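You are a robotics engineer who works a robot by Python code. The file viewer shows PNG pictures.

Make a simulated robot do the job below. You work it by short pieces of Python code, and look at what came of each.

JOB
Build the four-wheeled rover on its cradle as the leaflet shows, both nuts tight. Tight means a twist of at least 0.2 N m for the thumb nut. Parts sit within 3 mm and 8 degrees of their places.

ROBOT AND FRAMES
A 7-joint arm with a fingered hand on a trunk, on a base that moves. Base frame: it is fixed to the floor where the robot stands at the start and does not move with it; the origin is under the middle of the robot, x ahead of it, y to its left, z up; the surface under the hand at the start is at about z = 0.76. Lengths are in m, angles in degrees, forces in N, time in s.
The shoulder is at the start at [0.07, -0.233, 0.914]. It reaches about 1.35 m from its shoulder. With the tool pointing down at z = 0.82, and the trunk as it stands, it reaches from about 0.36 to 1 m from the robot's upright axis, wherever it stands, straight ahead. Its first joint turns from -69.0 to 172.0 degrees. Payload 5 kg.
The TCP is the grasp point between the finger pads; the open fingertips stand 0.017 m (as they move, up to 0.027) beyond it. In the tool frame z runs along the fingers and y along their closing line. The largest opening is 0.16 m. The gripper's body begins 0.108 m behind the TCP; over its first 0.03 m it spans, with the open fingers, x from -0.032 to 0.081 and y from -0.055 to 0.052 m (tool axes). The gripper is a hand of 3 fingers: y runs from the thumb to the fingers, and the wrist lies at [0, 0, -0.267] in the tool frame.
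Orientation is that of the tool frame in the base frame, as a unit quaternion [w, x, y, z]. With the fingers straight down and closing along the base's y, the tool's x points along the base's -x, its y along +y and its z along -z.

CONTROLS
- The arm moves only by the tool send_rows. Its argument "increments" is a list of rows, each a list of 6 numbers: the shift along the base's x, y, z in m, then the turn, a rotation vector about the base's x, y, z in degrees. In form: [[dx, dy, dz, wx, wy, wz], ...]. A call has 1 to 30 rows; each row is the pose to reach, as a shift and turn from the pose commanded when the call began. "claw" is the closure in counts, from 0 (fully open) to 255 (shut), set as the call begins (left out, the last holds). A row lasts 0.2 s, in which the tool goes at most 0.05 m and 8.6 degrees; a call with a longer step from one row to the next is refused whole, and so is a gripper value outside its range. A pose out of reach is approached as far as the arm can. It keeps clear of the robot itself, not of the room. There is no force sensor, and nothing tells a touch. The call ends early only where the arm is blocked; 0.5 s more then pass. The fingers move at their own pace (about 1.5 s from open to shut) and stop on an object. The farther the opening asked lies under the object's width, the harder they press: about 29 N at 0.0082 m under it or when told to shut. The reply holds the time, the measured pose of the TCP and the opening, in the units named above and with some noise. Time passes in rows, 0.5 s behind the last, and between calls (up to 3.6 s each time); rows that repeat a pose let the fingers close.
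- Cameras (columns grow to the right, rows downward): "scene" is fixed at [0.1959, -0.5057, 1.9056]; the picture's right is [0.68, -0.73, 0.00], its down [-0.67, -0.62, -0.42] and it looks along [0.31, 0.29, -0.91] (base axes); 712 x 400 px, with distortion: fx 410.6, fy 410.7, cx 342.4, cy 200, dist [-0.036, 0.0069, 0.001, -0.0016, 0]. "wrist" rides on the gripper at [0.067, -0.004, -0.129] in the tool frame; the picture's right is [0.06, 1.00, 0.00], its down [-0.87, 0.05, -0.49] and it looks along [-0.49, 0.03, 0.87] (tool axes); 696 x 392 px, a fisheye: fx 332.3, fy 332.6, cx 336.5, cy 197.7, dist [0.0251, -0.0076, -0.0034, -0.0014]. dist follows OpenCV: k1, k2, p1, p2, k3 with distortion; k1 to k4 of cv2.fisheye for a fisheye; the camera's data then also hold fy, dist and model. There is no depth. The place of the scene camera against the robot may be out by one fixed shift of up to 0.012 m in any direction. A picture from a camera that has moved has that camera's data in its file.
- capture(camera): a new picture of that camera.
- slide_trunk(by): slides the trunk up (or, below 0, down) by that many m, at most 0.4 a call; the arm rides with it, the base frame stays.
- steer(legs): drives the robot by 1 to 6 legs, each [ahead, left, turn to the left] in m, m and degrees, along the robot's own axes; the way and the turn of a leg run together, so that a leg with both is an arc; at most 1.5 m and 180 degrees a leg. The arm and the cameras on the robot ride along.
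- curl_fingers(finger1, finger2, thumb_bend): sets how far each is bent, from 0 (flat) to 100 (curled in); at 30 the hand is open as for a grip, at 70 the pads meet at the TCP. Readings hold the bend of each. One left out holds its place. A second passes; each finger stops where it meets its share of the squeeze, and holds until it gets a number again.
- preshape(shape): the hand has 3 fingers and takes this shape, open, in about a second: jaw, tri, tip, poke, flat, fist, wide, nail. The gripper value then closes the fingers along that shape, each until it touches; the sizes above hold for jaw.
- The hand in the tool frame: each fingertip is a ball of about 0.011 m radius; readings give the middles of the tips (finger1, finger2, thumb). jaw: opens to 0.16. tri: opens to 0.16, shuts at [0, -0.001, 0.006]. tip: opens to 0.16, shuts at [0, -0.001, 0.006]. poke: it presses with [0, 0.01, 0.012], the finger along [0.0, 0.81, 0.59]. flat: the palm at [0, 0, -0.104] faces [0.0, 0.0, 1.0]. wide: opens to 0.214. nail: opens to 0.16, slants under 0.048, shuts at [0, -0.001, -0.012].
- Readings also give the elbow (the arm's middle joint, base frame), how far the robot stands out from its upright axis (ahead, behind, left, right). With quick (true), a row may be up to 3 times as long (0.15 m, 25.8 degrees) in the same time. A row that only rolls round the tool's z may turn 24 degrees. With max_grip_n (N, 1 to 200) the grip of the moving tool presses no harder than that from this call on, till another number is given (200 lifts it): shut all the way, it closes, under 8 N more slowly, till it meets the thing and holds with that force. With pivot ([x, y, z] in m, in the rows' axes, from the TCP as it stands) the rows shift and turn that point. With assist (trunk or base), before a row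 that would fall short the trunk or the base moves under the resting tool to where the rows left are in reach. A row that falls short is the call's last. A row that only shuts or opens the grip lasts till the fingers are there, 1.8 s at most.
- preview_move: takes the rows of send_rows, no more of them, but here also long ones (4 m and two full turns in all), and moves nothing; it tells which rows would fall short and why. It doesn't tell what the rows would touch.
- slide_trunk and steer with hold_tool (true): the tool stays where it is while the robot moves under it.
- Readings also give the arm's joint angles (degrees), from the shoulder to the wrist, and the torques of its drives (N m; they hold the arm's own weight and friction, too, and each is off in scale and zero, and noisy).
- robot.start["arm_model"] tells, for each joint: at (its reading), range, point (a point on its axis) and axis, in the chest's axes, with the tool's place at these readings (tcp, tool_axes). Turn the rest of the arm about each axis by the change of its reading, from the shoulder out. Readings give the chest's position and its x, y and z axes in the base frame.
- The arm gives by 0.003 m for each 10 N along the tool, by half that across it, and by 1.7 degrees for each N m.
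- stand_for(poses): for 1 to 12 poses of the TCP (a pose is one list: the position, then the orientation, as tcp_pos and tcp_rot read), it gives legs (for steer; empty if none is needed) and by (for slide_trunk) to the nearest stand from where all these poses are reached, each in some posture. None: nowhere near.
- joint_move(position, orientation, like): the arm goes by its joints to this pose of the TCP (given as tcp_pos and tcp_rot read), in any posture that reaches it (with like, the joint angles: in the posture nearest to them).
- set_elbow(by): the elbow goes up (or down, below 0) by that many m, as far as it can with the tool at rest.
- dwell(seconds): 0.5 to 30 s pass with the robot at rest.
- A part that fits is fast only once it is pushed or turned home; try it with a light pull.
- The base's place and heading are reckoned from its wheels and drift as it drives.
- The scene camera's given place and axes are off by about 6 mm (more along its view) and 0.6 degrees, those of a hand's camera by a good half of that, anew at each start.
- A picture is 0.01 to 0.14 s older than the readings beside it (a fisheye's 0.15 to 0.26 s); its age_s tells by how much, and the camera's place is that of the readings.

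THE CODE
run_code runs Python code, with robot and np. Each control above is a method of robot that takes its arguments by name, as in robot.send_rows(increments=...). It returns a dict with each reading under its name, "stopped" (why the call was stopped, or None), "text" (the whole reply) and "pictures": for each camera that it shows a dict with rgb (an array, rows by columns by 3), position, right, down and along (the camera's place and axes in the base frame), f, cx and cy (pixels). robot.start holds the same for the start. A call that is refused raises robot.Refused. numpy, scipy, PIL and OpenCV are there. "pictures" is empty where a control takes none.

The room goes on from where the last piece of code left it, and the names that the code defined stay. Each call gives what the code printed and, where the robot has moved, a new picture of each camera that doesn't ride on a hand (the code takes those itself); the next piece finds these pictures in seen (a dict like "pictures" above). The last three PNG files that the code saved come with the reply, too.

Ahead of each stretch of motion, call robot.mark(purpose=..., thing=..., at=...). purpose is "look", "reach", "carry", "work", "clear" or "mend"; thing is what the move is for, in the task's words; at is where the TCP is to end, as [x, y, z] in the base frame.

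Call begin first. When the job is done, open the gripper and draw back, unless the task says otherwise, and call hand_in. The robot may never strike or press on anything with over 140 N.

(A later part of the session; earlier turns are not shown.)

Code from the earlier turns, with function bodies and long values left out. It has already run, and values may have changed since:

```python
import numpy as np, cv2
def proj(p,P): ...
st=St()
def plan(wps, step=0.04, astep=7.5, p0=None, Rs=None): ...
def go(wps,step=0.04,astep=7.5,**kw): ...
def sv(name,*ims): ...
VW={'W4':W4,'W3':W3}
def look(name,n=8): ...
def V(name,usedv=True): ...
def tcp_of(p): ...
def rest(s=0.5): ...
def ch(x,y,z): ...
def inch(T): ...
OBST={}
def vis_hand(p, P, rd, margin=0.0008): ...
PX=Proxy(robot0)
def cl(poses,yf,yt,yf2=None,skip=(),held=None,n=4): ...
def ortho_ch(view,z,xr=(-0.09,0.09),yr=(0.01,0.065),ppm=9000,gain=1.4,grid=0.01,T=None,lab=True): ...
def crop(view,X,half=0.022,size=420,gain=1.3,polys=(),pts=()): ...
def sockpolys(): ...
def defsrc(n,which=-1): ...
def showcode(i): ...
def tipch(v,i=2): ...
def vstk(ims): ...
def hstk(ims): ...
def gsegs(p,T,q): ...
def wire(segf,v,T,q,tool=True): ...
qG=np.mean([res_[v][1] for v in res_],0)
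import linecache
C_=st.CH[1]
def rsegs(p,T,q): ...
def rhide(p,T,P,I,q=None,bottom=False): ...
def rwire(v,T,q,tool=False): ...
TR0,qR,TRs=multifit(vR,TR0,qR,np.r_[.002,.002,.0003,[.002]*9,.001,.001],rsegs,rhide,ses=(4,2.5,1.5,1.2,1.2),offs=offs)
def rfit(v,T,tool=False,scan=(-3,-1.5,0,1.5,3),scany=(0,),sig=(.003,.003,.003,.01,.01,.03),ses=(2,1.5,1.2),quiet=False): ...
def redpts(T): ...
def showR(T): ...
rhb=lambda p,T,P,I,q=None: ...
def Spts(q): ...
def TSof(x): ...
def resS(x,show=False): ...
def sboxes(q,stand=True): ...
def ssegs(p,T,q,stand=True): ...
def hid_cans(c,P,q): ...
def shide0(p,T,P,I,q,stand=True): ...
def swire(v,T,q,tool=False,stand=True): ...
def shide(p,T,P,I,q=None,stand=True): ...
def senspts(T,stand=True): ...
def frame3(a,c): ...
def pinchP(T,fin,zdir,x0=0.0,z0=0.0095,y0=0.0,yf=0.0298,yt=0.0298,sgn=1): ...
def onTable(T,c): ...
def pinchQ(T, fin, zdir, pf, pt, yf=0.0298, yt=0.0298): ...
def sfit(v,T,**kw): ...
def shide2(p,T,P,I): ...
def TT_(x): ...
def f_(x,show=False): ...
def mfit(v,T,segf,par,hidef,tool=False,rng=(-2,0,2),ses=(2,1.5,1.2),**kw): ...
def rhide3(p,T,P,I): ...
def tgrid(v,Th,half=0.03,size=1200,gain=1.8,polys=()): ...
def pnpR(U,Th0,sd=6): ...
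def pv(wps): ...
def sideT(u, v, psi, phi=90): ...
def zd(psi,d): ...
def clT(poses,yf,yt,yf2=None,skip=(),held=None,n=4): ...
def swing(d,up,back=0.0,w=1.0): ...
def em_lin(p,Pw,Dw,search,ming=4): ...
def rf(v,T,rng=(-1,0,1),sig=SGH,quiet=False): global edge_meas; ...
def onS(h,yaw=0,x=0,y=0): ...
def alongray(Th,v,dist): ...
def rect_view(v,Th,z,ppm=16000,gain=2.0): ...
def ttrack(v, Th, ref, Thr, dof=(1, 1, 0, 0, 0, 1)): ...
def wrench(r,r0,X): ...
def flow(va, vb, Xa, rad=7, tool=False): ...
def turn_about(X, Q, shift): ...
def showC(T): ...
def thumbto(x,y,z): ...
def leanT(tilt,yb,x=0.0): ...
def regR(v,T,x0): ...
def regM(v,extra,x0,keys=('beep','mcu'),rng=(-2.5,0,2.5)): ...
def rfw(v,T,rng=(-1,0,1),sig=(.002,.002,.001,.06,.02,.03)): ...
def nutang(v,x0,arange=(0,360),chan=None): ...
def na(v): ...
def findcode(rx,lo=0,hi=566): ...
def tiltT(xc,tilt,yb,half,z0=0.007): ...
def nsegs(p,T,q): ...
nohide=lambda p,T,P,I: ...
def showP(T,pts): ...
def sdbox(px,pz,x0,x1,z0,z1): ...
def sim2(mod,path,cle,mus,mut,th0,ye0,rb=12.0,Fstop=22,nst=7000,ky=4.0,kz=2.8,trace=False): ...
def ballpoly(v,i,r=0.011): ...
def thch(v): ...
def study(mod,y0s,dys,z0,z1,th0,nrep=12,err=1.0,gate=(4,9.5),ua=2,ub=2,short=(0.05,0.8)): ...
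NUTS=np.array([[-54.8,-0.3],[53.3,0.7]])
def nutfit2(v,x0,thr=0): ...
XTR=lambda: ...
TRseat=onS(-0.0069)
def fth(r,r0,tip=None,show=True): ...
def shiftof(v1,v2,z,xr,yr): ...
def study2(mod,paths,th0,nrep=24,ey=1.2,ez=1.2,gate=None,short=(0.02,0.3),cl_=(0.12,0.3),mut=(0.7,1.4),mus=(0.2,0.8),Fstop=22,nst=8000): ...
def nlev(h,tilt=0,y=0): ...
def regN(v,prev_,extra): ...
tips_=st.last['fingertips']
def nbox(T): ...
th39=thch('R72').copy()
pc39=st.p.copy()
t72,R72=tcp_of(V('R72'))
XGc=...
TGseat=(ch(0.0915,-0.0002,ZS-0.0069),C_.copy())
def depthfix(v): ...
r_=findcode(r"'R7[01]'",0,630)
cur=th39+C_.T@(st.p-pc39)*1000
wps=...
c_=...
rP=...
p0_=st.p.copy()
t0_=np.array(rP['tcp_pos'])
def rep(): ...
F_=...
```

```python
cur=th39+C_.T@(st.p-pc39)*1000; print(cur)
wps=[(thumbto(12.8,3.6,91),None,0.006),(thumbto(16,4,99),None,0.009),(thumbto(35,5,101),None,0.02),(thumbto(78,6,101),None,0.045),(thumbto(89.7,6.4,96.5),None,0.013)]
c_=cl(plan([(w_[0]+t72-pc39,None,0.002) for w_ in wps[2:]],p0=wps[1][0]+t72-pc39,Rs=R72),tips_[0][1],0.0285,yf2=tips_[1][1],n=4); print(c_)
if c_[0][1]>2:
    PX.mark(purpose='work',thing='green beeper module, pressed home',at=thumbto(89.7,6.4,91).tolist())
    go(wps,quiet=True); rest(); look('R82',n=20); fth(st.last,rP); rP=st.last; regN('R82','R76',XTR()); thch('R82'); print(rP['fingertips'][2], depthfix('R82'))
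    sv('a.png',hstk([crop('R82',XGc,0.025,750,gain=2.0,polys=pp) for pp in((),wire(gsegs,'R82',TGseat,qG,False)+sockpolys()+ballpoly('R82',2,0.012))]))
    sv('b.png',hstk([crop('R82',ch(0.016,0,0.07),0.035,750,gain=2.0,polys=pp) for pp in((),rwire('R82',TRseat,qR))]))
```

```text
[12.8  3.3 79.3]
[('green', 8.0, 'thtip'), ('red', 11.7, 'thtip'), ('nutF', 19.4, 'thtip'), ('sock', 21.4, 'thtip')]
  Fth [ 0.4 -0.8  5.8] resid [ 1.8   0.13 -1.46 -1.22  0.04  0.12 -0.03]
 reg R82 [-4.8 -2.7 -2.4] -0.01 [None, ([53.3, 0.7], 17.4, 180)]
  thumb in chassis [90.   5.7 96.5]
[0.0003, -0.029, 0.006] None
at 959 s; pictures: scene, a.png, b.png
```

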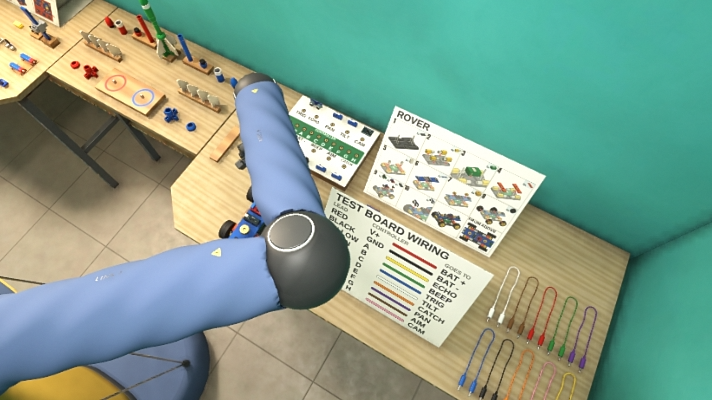

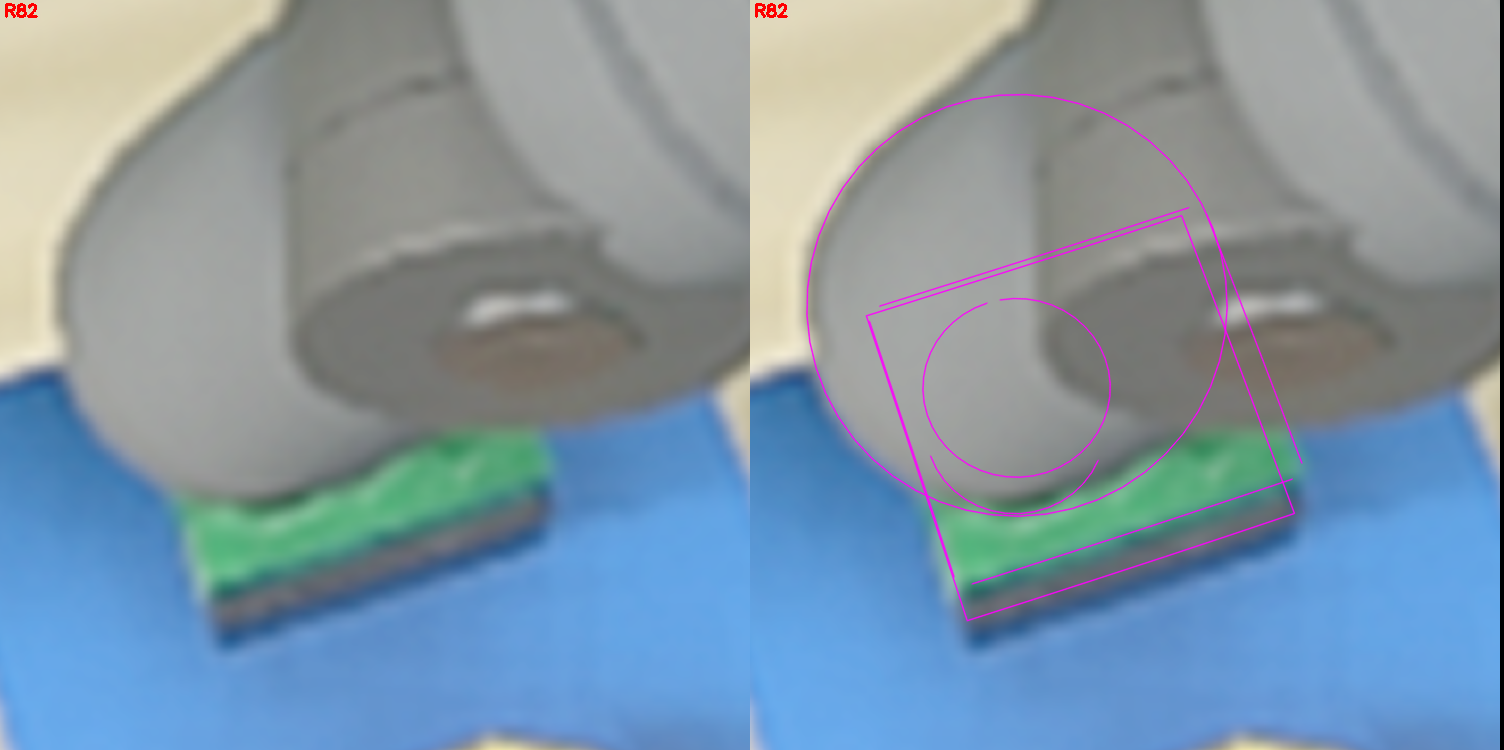

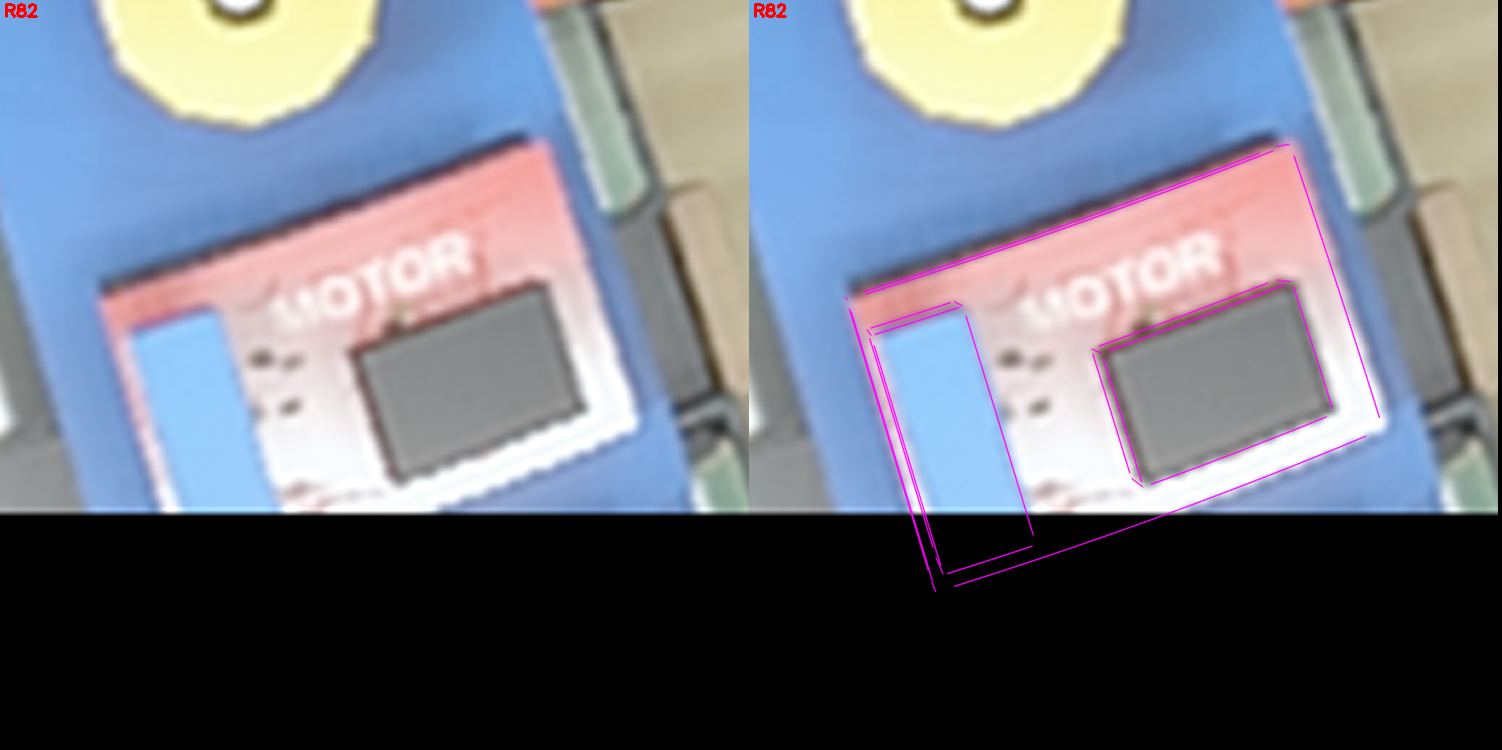

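```python
p0_=st.p.copy(); t0_=np.array(rP['tcp_pos'])
go([(p0_+C_@[-0.0009,-0.0011,-0.003],None,0.004),(p0_+C_@[-0.0012,-0.0011,-0.009],None,0.002)],quiet=True); F_=rep()
for k in (1,2,3,4):
    if F_[2]<-21: break
    go([(p0_+C_@[-0.0012-0.0004*k,-0.0011,-0.009-0.0019*k],None,0.002)],quiet=True); F_=rep()
look('R83',n=12); regN('R83','R82',XTR()); thch('R83')
sv('a.png',hstk([crop('R83',XGc,0.025,750,gain=2.0,polys=pp) for pp in((),wire(gsegs,'R83',TGseat,qG,False)+sockpolys())]))
sv('b.png',hstk([ortho_ch(v,0.0689,(0.074,0.100),(-0.016,0.016),ppm=14000,gain=2.0,grid=0.005) for v in('R77','R82','R83','R80')]))
```

```text
Fth [  2.1   2.5 -14.6] resid [-0.03  0.21  0.02  0.01  0.01 -0.    0.01]
   d [-0.  -1.9 -2.5] [-0.0002, -0.0271, 0.0048]
  Fth [  1.4   2.6 -17.1] resid [ 0.17 -0.41 -0.    0.36 -0.01 -0.02 -0.03]
   d [-0.1 -2.3 -2.9] [-0.0002, -0.0271, 0.0048]
  Fth [  1.8   3.4 -21.9] resid [-0.02 -0.35  0.05  0.14 -0.01 -0.01 -0.05]
   d [-2.1 -1.9 -3.8] [0.0003, -0.0255, 0.0053]
 reg R83 [-4.3 -0.8 -1.6] 0.04 [None, ([53.3, 0.7], 17.8, 180)]
  thumb in chassis [88.9  3.9 92.3]
at 961 s; pictures: scene, a.png, b.png
```

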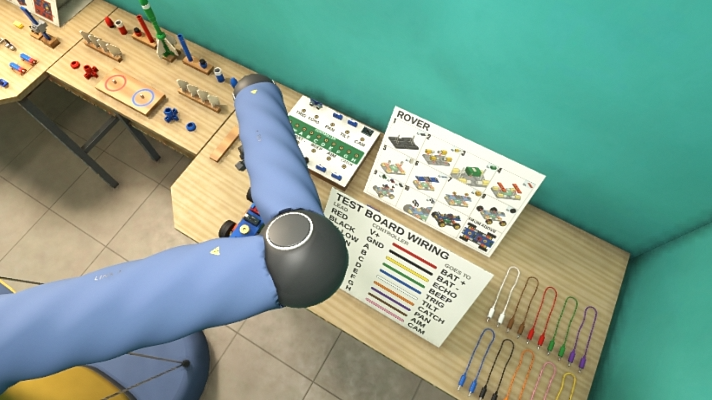

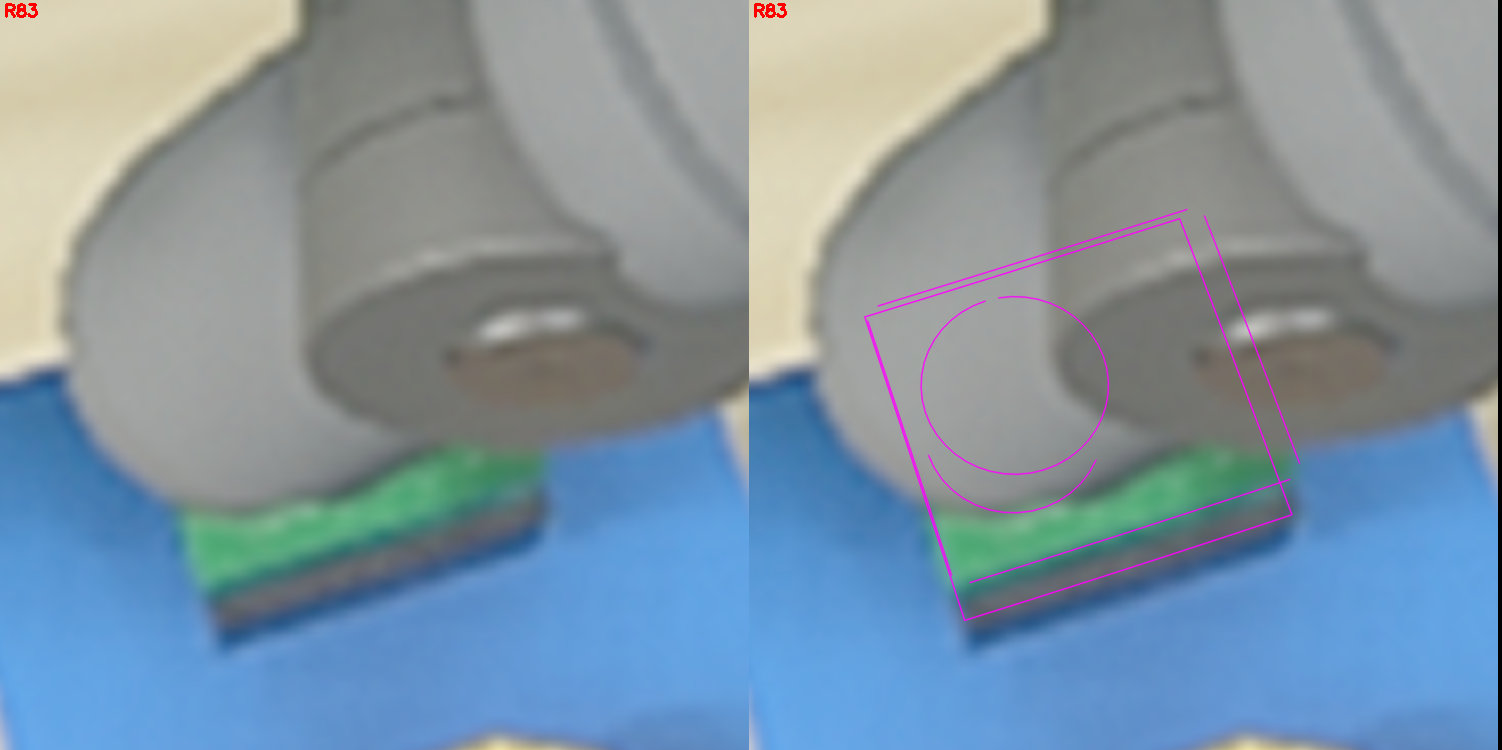

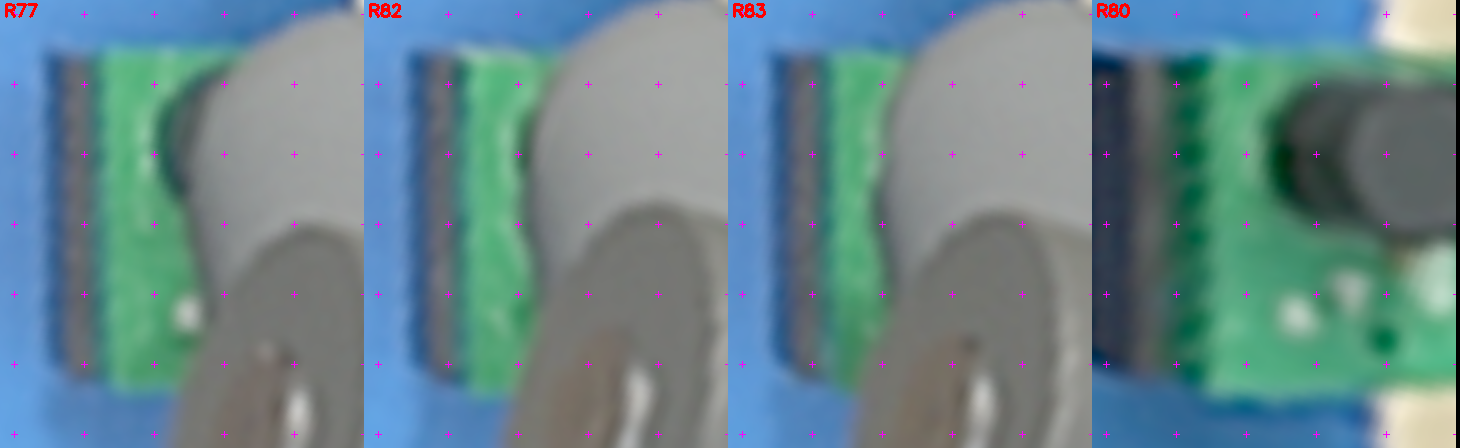

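```python
for v in('G33','G35','G36','G37','G38','G39','G40'):
    if v in VW:
        print(v,VW[v]['rd']['clock'],np.round(inch((V(v)['position'],np.eye(3)))[0],0).tolist(),end=''); tipch(v,2)
vv=[k for k in VW if k[0] in 'RN']
out=[]
for v in vv:
    p=V(v); uv=proj(p,ch(0.0915,0,0.069))
    if 30<uv[0]<660 and 30<uv[1]<370 and v in st.dv and vis_hand(p,np.array([ch(0.083,0,0.069),ch(0.091,0.005,0.078),ch(0.1,0,0.069)]),VW[v]['rd'],0.003).all():
        out.append((v,np.round(inch((p['position'],np.eye(3)))[0],0).tolist()))
print(out)
```

```text
G33 767.9 [149.0, 9.0, 222.0]  tip 2 in chassis [94.  20.2 74.2] [0.0008, -0.0299, 0.0056]
G35 773.3 [157.0, -33.0, 240.0]  tip 2 in chassis [ 92.9   4.8 100.7] [-0.0002, -0.0288, 0.005]
G36 775.6 [156.0, -32.0, 232.0]  tip 2 in chassis [91.8  8.1 92.4] [-0.0009, -0.0298, 0.0051]
G37 775.6 [156.0, -32.0, 232.0]  tip 2 in chassis [91.8  8.1 92.4] [-0.0009, -0.0298, 0.0051]
G38 777.6 [157.0, -33.0, 230.0]  tip 2 in chassis [92.9  5.4 90.5] [0.0, -0.028, 0.0052]
G39 779.3 [156.0, -34.0, 229.0]  tip 2 in chassis [91.9  5.4 91. ] [-0.0009, -0.028, 0.0044]
G40 781.5 [156.0, -26.0, 241.0]  tip 2 in chassis [ 92.5  10.5 100.6] [0.0008, -0.029, 0.0056]
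[('N6', [-23.0, 63.0, 216.0]), ('N7', [-25.0, 62.0, 227.0]), ('N10', [-36.0, 65.0, 231.0]), ('N12', [-37.0, 66.0, 229.0]), ('N14', [-36.0, 67.0, 232.0]), ('N16', [-35.0, 66.0, 229.0]), ('N22', [-27.0, -65.0, 217.0]), ('R1', [249.0, -60.0, 209.0]), ('R9', [-53.0, -4.0, 229.0]), ('R23', [11.0, -8.0, 236.0]), ('R24', [16.0, -5.0, 228.0]), ('R25', [16.0, -5.0, 226.0]), ('R26', [-40.0, -5.0, 224.0]), ('R27', [-40.0, -7.0, 223.0]), ('R28', [-40.0, 6.0, 225.0]), ('R29', [-28.0, -2.0, 230.0]), ('R30', [-37.0, -8.0, 224.0]), ('R31', [-37.0, -7.0, 223.0]), ('R32', [-37.0, -13.0, 219.0]), ('R33', [-39.0, -20.0, 217.0]), ('R34', [-39.0, -20.0, 219.0]), ('R35', [-39.0, -20.0, 218.0]), ('R36', [-39.0, -20.0, 218.0]), ('R37', [-40.0, -19.0, 216.0]), ('R38', [-38.0, -13.0, 224.0]), ('R39', [-36.0, -5.0, 226.0]), ('R40', [-34.0, -26.0, 219.0]), ('R41', [-34.0, -34.0, 220.0]), ('R42', [-34.0, -26.0, 228.0]), ('R43', [-34.0, -26.0, 228.0]), ('R44', [-35.0, -15.0, 227.0]), ('R45', [-35.0, -15.0, 227.0]), ('R46', [-35.0, -13.0, 228.0]), ('R47', [-38.0, 16.0, 248.0]), ('R48', [-36.0, 17.0, 242.0]), ('R49', [-36.0, 20.0, 242.0]), ('R50', [-36.0, 18.0, 241.0]), ('R51', [-34.0, -13.0, 236.0]), ('R52', [-33.0, -10.0, 231.0]), ('R53', [-34.0, -8.0, 226.0]), ('R54', [-35.0, -4.0, 231.0]), ('R55', [-37.0, 11.0, 244.0]), ('R56', [-37.0, 11.0, 244.0]), ('R47z', [-38.0, 16.0, 248.0]), ('R48z', [-38.0, 17.0, 243.0]), ('R49z', [-37.0, 22.0, 240.0]), ('R50z', [-38.0, 18.0, 242.0]), ('R51z', [-37.0, -14.0, 237.0]), ('R52z', [-36.0, -9.0, 231.0]), ('R53z', [-37.0, -8.0, 225.0]), ('R54z', [-36.0, -3.0, 232.0]), ('R56z', [-38.0, 15.0, 243.0]), ('R57', [-37.0, 16.0, 242.0]), ('R58', [-36.0, 18.0, 239.0]), ('R59', [-71.0, 15.0, 243.0]), ('R60', [-70.0, 16.0, 241.0]), ('R61', [-71.0, 13.0, 240.0]), ('R62', [-70.0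, 13.0, 236.0]), ('R63', [-70.0, 12.0, 237.0]), ('R64', [-71.0, 46.0, 245.0]), ('R65', [-70.0, 42.0, 238.0]), ('R66', [-70.0, 40.0, 234.0]), ('R67', [-70.0, 40.0, 234.0]), ('R68', [-70.0, 20.0, 238.0]), ('R69', [-70.0, 20.0, 235.0]), ('R70', [-70.0, 22.0, 232.0]), ('R71', [-65.0, 22.0, 248.0]), ('R73', [40.0, -0.0, 239.0]), ('R74', [41.0, 4.0, 235.0]), ('R75', [41.0, 7.0, 231.0]), ('R78', [-73.0, 17.0, 241.0]), ('R79', [-73.0, 23.0, 231.0]), ('R80', [-38.0, 21.0, 244.0]), ('R81', [-38.0, 22.0, 238.0])]
at 961 s; pictures: none, as the robot has not moved
```

```python
vv=('R23','R24','R29','R30','R32','R79','R80','R81')
for v in('R23','R24','R29','R30','R32'):
    A=[nutfit2(v,n_) for n_ in NUTS]; print(v,[None if a is None else (np.round(a[0],1).tolist(),round(float(a[2]),1),a[3]) for a in A])
ims=[ortho_ch(v,0.0689,(0.060,0.115),(-0.016,0.016),ppm=13000,gain=2.0,grid=0.005) for v in vv]
sv('a.png',vstk([hstk(ims[0:2]),hstk(ims[2:4])]))
sv('b.png',vstk([hstk(ims[4:6]),hstk(ims[6:8])]))
```

```text
R23 [([-52.7, -0.4], 11.2, 148), ([55.0, 1.0], 12.9, 180)]
R24 [([-52.8, -0.3], 11.9, 118), ([54.8, 0.9], 13.9, 180)]
R29 [([-53.4, -0.3], 12.2, 103), ([54.6, 0.8], 13.9, 180)]
R30 [([-53.6, -0.2], 11.8, 99), ([54.5, 0.8], 12.6, 180)]
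R32 [([-53.6, -0.4], 12.0, 97), ([54.4, 0.8], 13.1, 180)]
at 961 s; pictures: a.png, b.png
```

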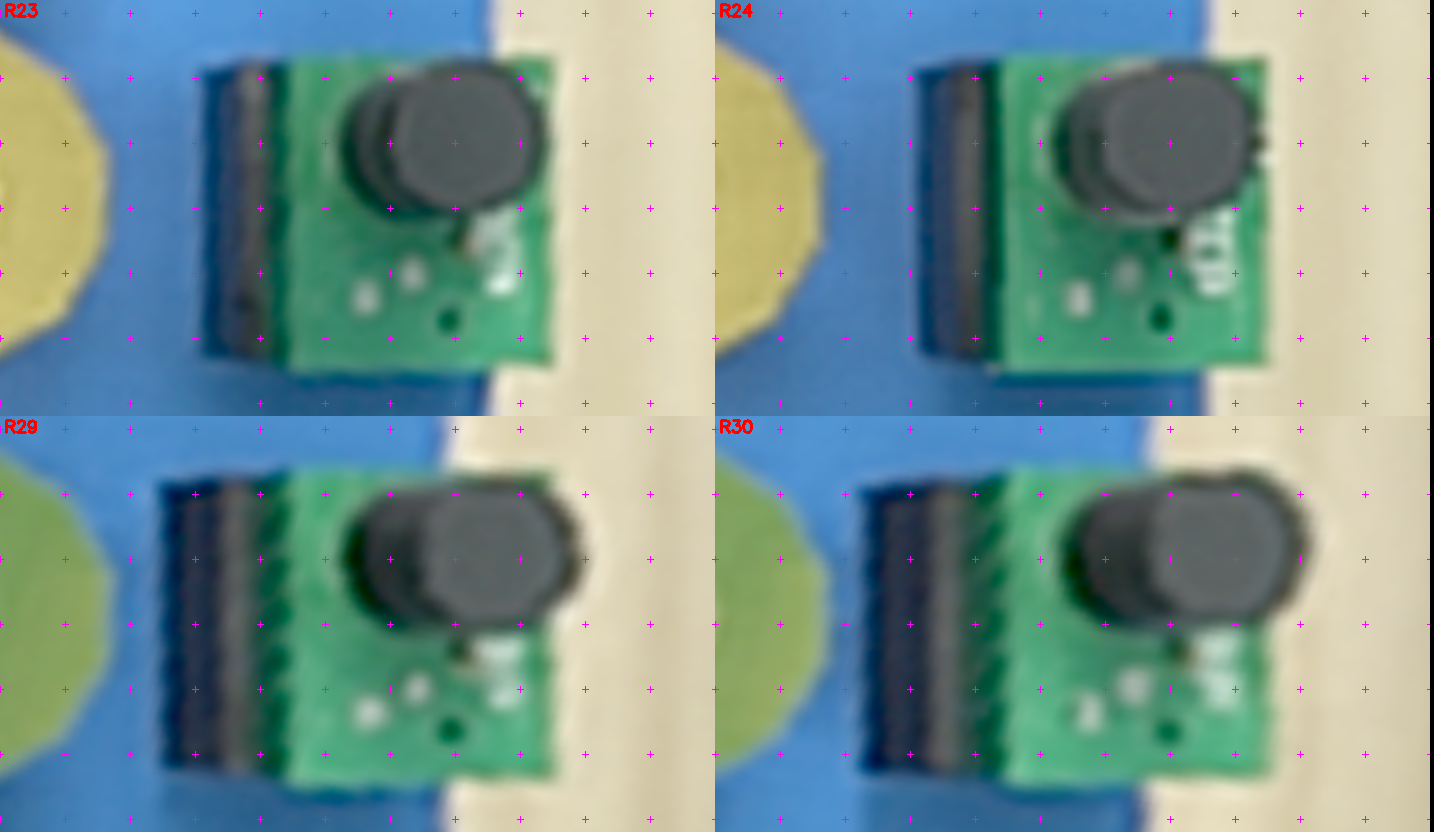

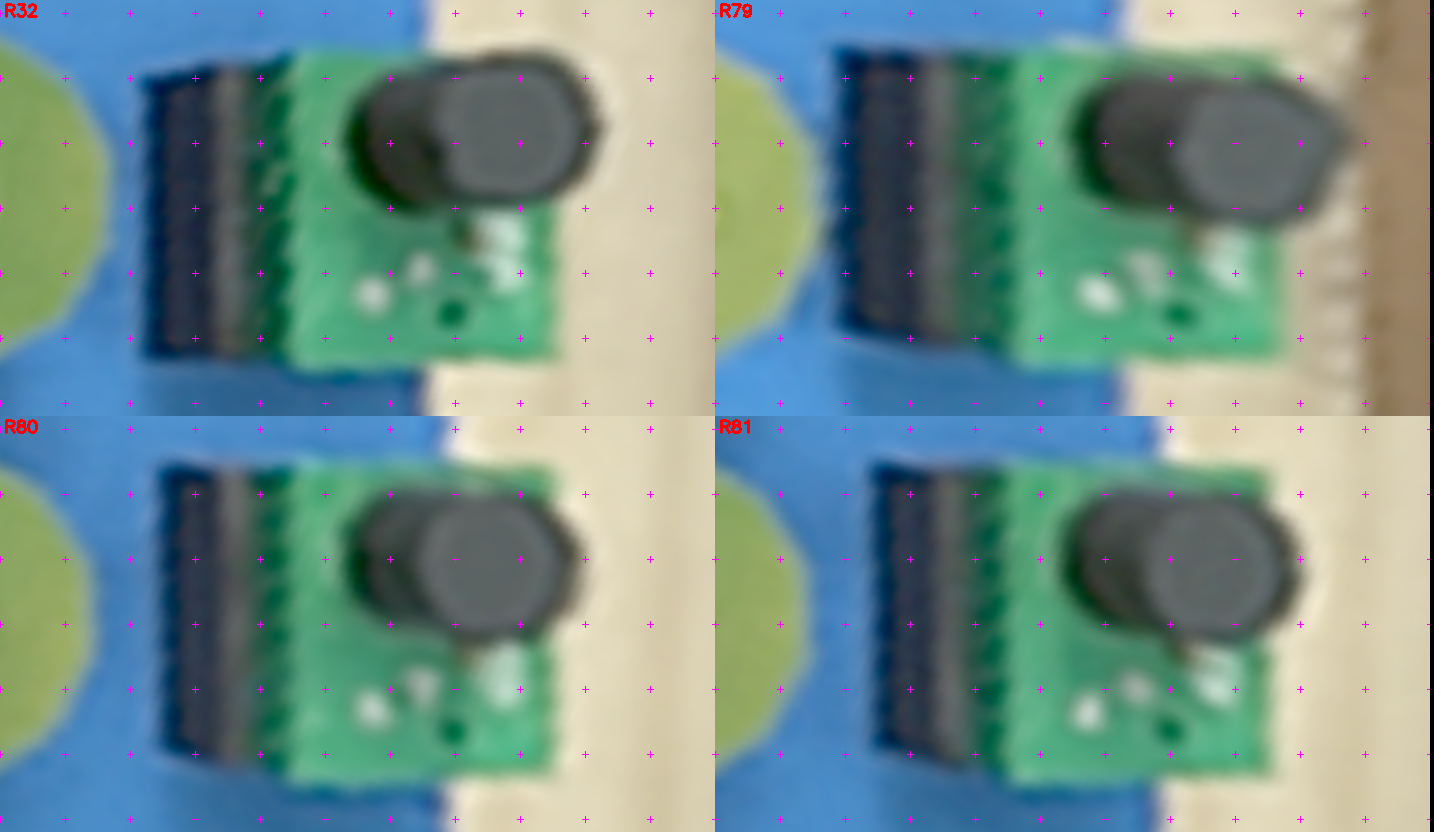

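```python
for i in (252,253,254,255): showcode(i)
print(defsrc('tri_pose')); print(defsrc('pturn')); print(defsrc('claw_for'))
print(findcode(r"shape='tip'",0,2000), findcode(r"shape='tri'",0,2000), findcode(r"shape='poke'",0,2000))
```

```text
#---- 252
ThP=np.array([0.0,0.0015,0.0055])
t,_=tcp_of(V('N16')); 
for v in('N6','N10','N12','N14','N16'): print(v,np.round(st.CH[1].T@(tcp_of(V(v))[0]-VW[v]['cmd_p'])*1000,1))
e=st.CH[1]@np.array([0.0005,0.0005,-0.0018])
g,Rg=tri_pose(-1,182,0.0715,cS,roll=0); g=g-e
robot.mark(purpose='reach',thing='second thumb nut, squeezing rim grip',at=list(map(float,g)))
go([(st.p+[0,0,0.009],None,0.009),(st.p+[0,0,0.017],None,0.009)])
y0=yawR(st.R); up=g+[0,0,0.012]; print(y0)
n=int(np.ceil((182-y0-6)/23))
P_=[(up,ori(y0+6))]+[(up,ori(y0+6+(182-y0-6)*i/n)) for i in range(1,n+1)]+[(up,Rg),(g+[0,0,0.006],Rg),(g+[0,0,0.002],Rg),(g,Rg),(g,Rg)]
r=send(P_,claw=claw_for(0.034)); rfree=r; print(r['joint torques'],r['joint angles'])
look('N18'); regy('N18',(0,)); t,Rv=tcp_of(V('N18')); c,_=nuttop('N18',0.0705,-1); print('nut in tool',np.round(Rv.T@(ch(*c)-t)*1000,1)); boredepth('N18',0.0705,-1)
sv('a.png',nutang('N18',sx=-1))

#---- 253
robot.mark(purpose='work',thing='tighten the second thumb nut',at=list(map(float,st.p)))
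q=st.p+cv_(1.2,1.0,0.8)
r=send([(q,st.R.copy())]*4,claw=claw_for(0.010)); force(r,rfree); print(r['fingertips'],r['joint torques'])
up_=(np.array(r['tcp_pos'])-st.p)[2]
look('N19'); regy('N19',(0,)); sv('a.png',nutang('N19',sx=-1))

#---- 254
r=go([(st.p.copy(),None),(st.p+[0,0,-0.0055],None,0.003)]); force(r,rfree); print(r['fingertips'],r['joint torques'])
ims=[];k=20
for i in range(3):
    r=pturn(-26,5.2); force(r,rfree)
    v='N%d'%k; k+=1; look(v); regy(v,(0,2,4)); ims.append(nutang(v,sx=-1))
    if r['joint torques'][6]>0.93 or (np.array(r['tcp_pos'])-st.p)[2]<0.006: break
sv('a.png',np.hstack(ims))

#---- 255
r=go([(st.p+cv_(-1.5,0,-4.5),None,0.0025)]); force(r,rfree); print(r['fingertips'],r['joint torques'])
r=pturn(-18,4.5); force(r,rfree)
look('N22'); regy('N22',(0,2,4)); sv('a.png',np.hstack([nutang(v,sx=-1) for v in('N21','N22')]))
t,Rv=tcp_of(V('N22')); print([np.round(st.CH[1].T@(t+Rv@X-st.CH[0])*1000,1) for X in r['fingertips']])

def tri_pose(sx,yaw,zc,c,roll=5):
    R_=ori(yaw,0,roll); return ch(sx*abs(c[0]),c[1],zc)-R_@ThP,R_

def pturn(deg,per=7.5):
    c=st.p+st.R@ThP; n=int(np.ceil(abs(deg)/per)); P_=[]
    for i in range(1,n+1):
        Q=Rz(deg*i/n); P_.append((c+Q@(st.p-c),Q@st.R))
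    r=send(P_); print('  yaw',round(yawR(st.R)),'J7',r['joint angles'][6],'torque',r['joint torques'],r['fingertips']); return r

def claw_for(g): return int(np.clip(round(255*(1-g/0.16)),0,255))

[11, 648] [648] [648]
at 961 s; pictures: none, as the robot has not moved
```

```python
print(findcode(r"preshape",0,2000))
for i in findcode(r"preshape",0,647):
    for l in linecache.cache['code%d'%i][2]:
        if 'preshape' in l: print(i,l.strip()[:170])
for v in('N18','N19','N20','N21','N22'):
    rd=VW[v]['rd']; print(v,rd['clock'],rd['fingertips'],rd.get('opening'),rd['joint torques'][6],rd['joint angles'][6],{k:rd[k] for k in rd if 'bend' in k})
print(list(st.last.keys()))
```

```text
[11, 117, 142, 649]
11 r=robot.preshape(shape='tip'); print(r['text']); st.last=r
117 r=robot.preshape(shape='nail'); st.last=r; print(r['text'])
142 r=robot.preshape(shape='jaw'); st.last=r
N18 509.2 [[0.0145, 0.0267, 0.0059], [-0.0146, 0.0274, 0.006], [-0.0005, -0.0282, 0.0054]] None 0.59 -81.0 {'bend': [62.0, 62.0, 62.0]}
N19 510.4 [[0.0147, 0.0149, 0.0041], [-0.0149, 0.0165, 0.0042], [0.0007, -0.0141, 0.0008]] None 0.48 -80.8 {'bend': [69.0, 68.0, 66.0]}
N20 512.7 [[0.015, 0.0137, 0.0042], [-0.0146, 0.0148, 0.0034], [0.0007, -0.0098, -0.0002]] None 0.88 -56.3 {'bend': [69.0, 68.0, 68.0]}
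N21 514.0 [[0.0145, 0.012, 0.0039], [-0.0148, 0.0169, 0.0055], [0.0001, -0.0091, -0.0016]] None 0.94 -31.3 {'bend': [70.0, 67.0, 68.0]}
N22 515.7 [[0.0145, 0.012, 0.0039], [-0.0148, 0.0169, 0.0055], [0.0001, -0.0091, -0.0016]] None 1.17 -13.9 {'bend': [70.0, 67.0, 67.0]}
['stopped', 'text', 'clock', 'tcp_pos', 'tcp_rot', 'finger_gap', 'shape', 'bend', 'fingertips', 'joint angles', 'joint torques', 'elbow', "joints allow a turn about the tool's z of", 'trunk travel left (down, up)', 'robot x, y, heading', 'stands out', 'chest position', 'chest axes', 'pictures']
at 961 s; pictures: none, as the robot has not moved
```

```python
seenS={}
for e_ in st.log:
    s_=e_.get('shape'); seenS.setdefault(str(s_),[]).append(e_)
for s_,L_ in seenS.items():
    print(s_,len(L_)); last=None; n_=0
    for e_ in sorted(L_,key=lambda e:-e['finger_gap']):
        g_=e_['finger_gap']
        if (last is None or last-g_>0.008) and n_<9 and g_<0.09: print('   ',e_['clock'],g_,e_['fingertips'],e_['bend']); last=g_; n_+=1
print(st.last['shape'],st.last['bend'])
print(defsrc('clear')); print(defsrc('handpts') )
```

```text
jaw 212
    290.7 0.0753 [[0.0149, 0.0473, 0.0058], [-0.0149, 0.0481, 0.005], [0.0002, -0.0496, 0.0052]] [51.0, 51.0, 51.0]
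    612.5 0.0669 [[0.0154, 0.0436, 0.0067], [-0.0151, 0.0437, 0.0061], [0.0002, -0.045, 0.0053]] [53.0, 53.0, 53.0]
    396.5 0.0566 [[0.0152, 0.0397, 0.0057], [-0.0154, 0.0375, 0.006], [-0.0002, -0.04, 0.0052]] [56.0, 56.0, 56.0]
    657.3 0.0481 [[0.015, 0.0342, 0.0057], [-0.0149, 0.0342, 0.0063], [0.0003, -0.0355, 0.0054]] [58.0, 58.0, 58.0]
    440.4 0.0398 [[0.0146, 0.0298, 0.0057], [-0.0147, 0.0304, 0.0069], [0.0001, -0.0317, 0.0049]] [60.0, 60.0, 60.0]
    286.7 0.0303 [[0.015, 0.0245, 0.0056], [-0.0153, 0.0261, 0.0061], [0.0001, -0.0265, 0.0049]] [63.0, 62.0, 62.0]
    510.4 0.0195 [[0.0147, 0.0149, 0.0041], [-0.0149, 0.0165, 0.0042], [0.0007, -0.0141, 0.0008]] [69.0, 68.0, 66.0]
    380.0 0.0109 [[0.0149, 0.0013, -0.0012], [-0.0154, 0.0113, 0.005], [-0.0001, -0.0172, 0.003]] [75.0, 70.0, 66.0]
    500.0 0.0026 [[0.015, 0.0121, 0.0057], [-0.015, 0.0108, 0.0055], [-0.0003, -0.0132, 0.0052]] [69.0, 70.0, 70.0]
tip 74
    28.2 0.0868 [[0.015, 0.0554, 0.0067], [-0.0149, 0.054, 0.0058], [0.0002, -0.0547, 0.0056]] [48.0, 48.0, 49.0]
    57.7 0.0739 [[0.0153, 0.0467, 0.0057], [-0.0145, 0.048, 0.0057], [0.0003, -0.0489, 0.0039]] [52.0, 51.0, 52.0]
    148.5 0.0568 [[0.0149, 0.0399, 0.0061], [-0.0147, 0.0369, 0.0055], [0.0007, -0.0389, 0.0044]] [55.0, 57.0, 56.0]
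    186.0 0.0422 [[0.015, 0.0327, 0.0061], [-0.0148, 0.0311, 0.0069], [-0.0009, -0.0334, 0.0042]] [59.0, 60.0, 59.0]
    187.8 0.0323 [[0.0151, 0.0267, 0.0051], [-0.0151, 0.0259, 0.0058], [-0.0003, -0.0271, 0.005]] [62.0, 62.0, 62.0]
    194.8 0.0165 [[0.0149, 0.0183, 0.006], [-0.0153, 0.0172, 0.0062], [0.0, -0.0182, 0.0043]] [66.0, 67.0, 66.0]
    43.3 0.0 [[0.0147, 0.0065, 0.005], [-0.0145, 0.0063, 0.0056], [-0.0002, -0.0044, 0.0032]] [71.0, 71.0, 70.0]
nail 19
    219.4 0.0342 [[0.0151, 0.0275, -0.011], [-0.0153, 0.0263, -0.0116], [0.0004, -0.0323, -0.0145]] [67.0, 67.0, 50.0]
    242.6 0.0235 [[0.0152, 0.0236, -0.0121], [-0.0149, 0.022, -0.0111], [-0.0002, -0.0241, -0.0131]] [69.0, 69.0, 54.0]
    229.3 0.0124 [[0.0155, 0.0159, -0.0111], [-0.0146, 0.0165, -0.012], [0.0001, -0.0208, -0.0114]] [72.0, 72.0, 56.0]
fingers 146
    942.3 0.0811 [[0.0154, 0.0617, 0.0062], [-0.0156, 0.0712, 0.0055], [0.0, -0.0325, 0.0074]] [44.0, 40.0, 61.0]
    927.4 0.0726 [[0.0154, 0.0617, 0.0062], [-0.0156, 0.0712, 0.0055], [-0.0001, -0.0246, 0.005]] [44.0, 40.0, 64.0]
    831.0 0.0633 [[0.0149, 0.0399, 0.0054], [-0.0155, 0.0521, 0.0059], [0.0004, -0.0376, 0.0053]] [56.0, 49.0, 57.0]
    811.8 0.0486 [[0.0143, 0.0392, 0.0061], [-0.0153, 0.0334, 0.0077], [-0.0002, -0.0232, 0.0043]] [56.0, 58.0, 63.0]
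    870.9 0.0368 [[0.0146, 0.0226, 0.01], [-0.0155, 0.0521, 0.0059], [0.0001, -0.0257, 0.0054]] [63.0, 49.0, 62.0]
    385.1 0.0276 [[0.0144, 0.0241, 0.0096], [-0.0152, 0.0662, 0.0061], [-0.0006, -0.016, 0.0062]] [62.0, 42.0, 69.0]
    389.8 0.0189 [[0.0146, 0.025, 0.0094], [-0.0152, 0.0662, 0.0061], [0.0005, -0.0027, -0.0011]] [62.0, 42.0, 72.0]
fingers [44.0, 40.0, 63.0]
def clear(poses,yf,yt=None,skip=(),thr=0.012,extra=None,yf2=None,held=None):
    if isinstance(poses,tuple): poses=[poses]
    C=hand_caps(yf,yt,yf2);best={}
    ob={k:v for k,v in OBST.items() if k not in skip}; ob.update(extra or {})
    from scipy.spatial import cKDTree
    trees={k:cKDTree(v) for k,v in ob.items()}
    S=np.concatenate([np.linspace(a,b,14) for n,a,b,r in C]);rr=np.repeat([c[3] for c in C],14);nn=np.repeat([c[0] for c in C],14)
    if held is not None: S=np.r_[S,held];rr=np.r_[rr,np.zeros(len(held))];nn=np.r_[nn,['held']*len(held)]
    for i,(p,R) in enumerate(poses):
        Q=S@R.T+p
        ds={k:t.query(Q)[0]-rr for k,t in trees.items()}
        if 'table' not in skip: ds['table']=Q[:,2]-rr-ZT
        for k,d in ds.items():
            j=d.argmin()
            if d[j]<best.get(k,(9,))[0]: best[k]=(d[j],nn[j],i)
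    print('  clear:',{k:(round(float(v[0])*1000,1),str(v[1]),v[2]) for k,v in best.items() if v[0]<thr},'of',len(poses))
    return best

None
at 961 s; pictures: none, as the robot has not moved
```

```python
import io,contextlib
for v in('N18','N19','N20','N21','N22'):
    t,Rv_=tcp_of(V(v)); print(v,'tcp',np.round(C_.T@(t-st.CH[0])*1000,1),[np.round(C_.T@(t+Rv_@X-st.CH[0])*1000,1).tolist() for X in VW[v]['rd']['fingertips']],np.round(C_.T@(t-VW[v]['cmd_p'])*1000,1))
print(defsrc('hand_caps')); print(defsrc('tipch')); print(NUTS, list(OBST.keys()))
def nutw(i,z0=0.0554,z1=0.0707,r=0.013):
    A=np.radians(np.arange(0,361,10)); c=np.array(NUTS[i])/1000
    return [np.array([ch(c[0]+r*np.cos(a),c[1]+r*np.sin(a),z) for a in A]) for z in(z0,z1)]
sv('a.png',vstk([hstk([crop(v,ch(0.0533,0,0.065),0.024,480,gain=2.2,polys=pp) for v in('R79','R80','R32')]) for pp in((),nutw(1))]))
t,Rv_=tcp_of(V('R83')); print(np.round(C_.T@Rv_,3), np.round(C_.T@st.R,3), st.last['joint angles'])
```

```text
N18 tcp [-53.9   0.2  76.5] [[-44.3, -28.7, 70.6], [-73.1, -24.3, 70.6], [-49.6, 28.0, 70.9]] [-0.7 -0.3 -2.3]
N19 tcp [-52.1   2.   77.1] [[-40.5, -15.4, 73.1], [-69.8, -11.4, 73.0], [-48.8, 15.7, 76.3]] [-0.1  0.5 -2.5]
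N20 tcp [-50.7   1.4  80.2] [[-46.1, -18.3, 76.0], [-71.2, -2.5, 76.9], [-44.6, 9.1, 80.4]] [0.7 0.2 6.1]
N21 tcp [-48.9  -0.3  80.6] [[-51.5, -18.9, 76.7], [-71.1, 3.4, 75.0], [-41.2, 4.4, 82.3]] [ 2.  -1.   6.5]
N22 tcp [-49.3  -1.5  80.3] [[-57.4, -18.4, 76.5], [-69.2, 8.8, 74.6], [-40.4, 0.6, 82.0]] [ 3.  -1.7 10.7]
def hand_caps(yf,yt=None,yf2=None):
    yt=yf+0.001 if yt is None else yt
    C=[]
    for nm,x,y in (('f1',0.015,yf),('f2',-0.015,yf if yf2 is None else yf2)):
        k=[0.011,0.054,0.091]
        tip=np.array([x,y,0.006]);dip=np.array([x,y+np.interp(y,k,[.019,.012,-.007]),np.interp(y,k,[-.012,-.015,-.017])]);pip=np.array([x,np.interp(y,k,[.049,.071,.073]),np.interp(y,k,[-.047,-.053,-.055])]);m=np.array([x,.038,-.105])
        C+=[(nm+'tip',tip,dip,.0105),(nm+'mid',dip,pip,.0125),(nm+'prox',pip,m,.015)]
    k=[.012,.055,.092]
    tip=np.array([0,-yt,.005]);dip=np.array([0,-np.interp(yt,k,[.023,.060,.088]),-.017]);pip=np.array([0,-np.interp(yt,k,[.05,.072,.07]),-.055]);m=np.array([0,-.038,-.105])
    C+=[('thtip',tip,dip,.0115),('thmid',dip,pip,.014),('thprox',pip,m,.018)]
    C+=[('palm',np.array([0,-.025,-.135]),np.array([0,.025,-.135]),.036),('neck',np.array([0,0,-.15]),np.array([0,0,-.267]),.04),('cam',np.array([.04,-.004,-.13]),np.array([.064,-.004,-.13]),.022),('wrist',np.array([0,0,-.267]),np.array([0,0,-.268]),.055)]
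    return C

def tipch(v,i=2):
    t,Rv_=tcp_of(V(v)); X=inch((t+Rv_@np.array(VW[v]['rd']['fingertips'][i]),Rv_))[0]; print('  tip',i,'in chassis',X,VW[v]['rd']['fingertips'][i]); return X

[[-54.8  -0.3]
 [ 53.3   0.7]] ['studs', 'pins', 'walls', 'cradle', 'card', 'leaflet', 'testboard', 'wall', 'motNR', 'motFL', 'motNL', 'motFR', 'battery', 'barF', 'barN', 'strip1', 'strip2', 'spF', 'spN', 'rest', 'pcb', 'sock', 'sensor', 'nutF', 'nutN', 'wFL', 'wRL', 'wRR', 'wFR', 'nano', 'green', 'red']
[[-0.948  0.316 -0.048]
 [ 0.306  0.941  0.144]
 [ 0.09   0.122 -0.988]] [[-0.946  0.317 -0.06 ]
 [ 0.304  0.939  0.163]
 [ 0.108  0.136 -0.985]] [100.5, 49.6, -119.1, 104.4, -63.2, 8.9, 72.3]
at 961 s; pictures: a.png
```

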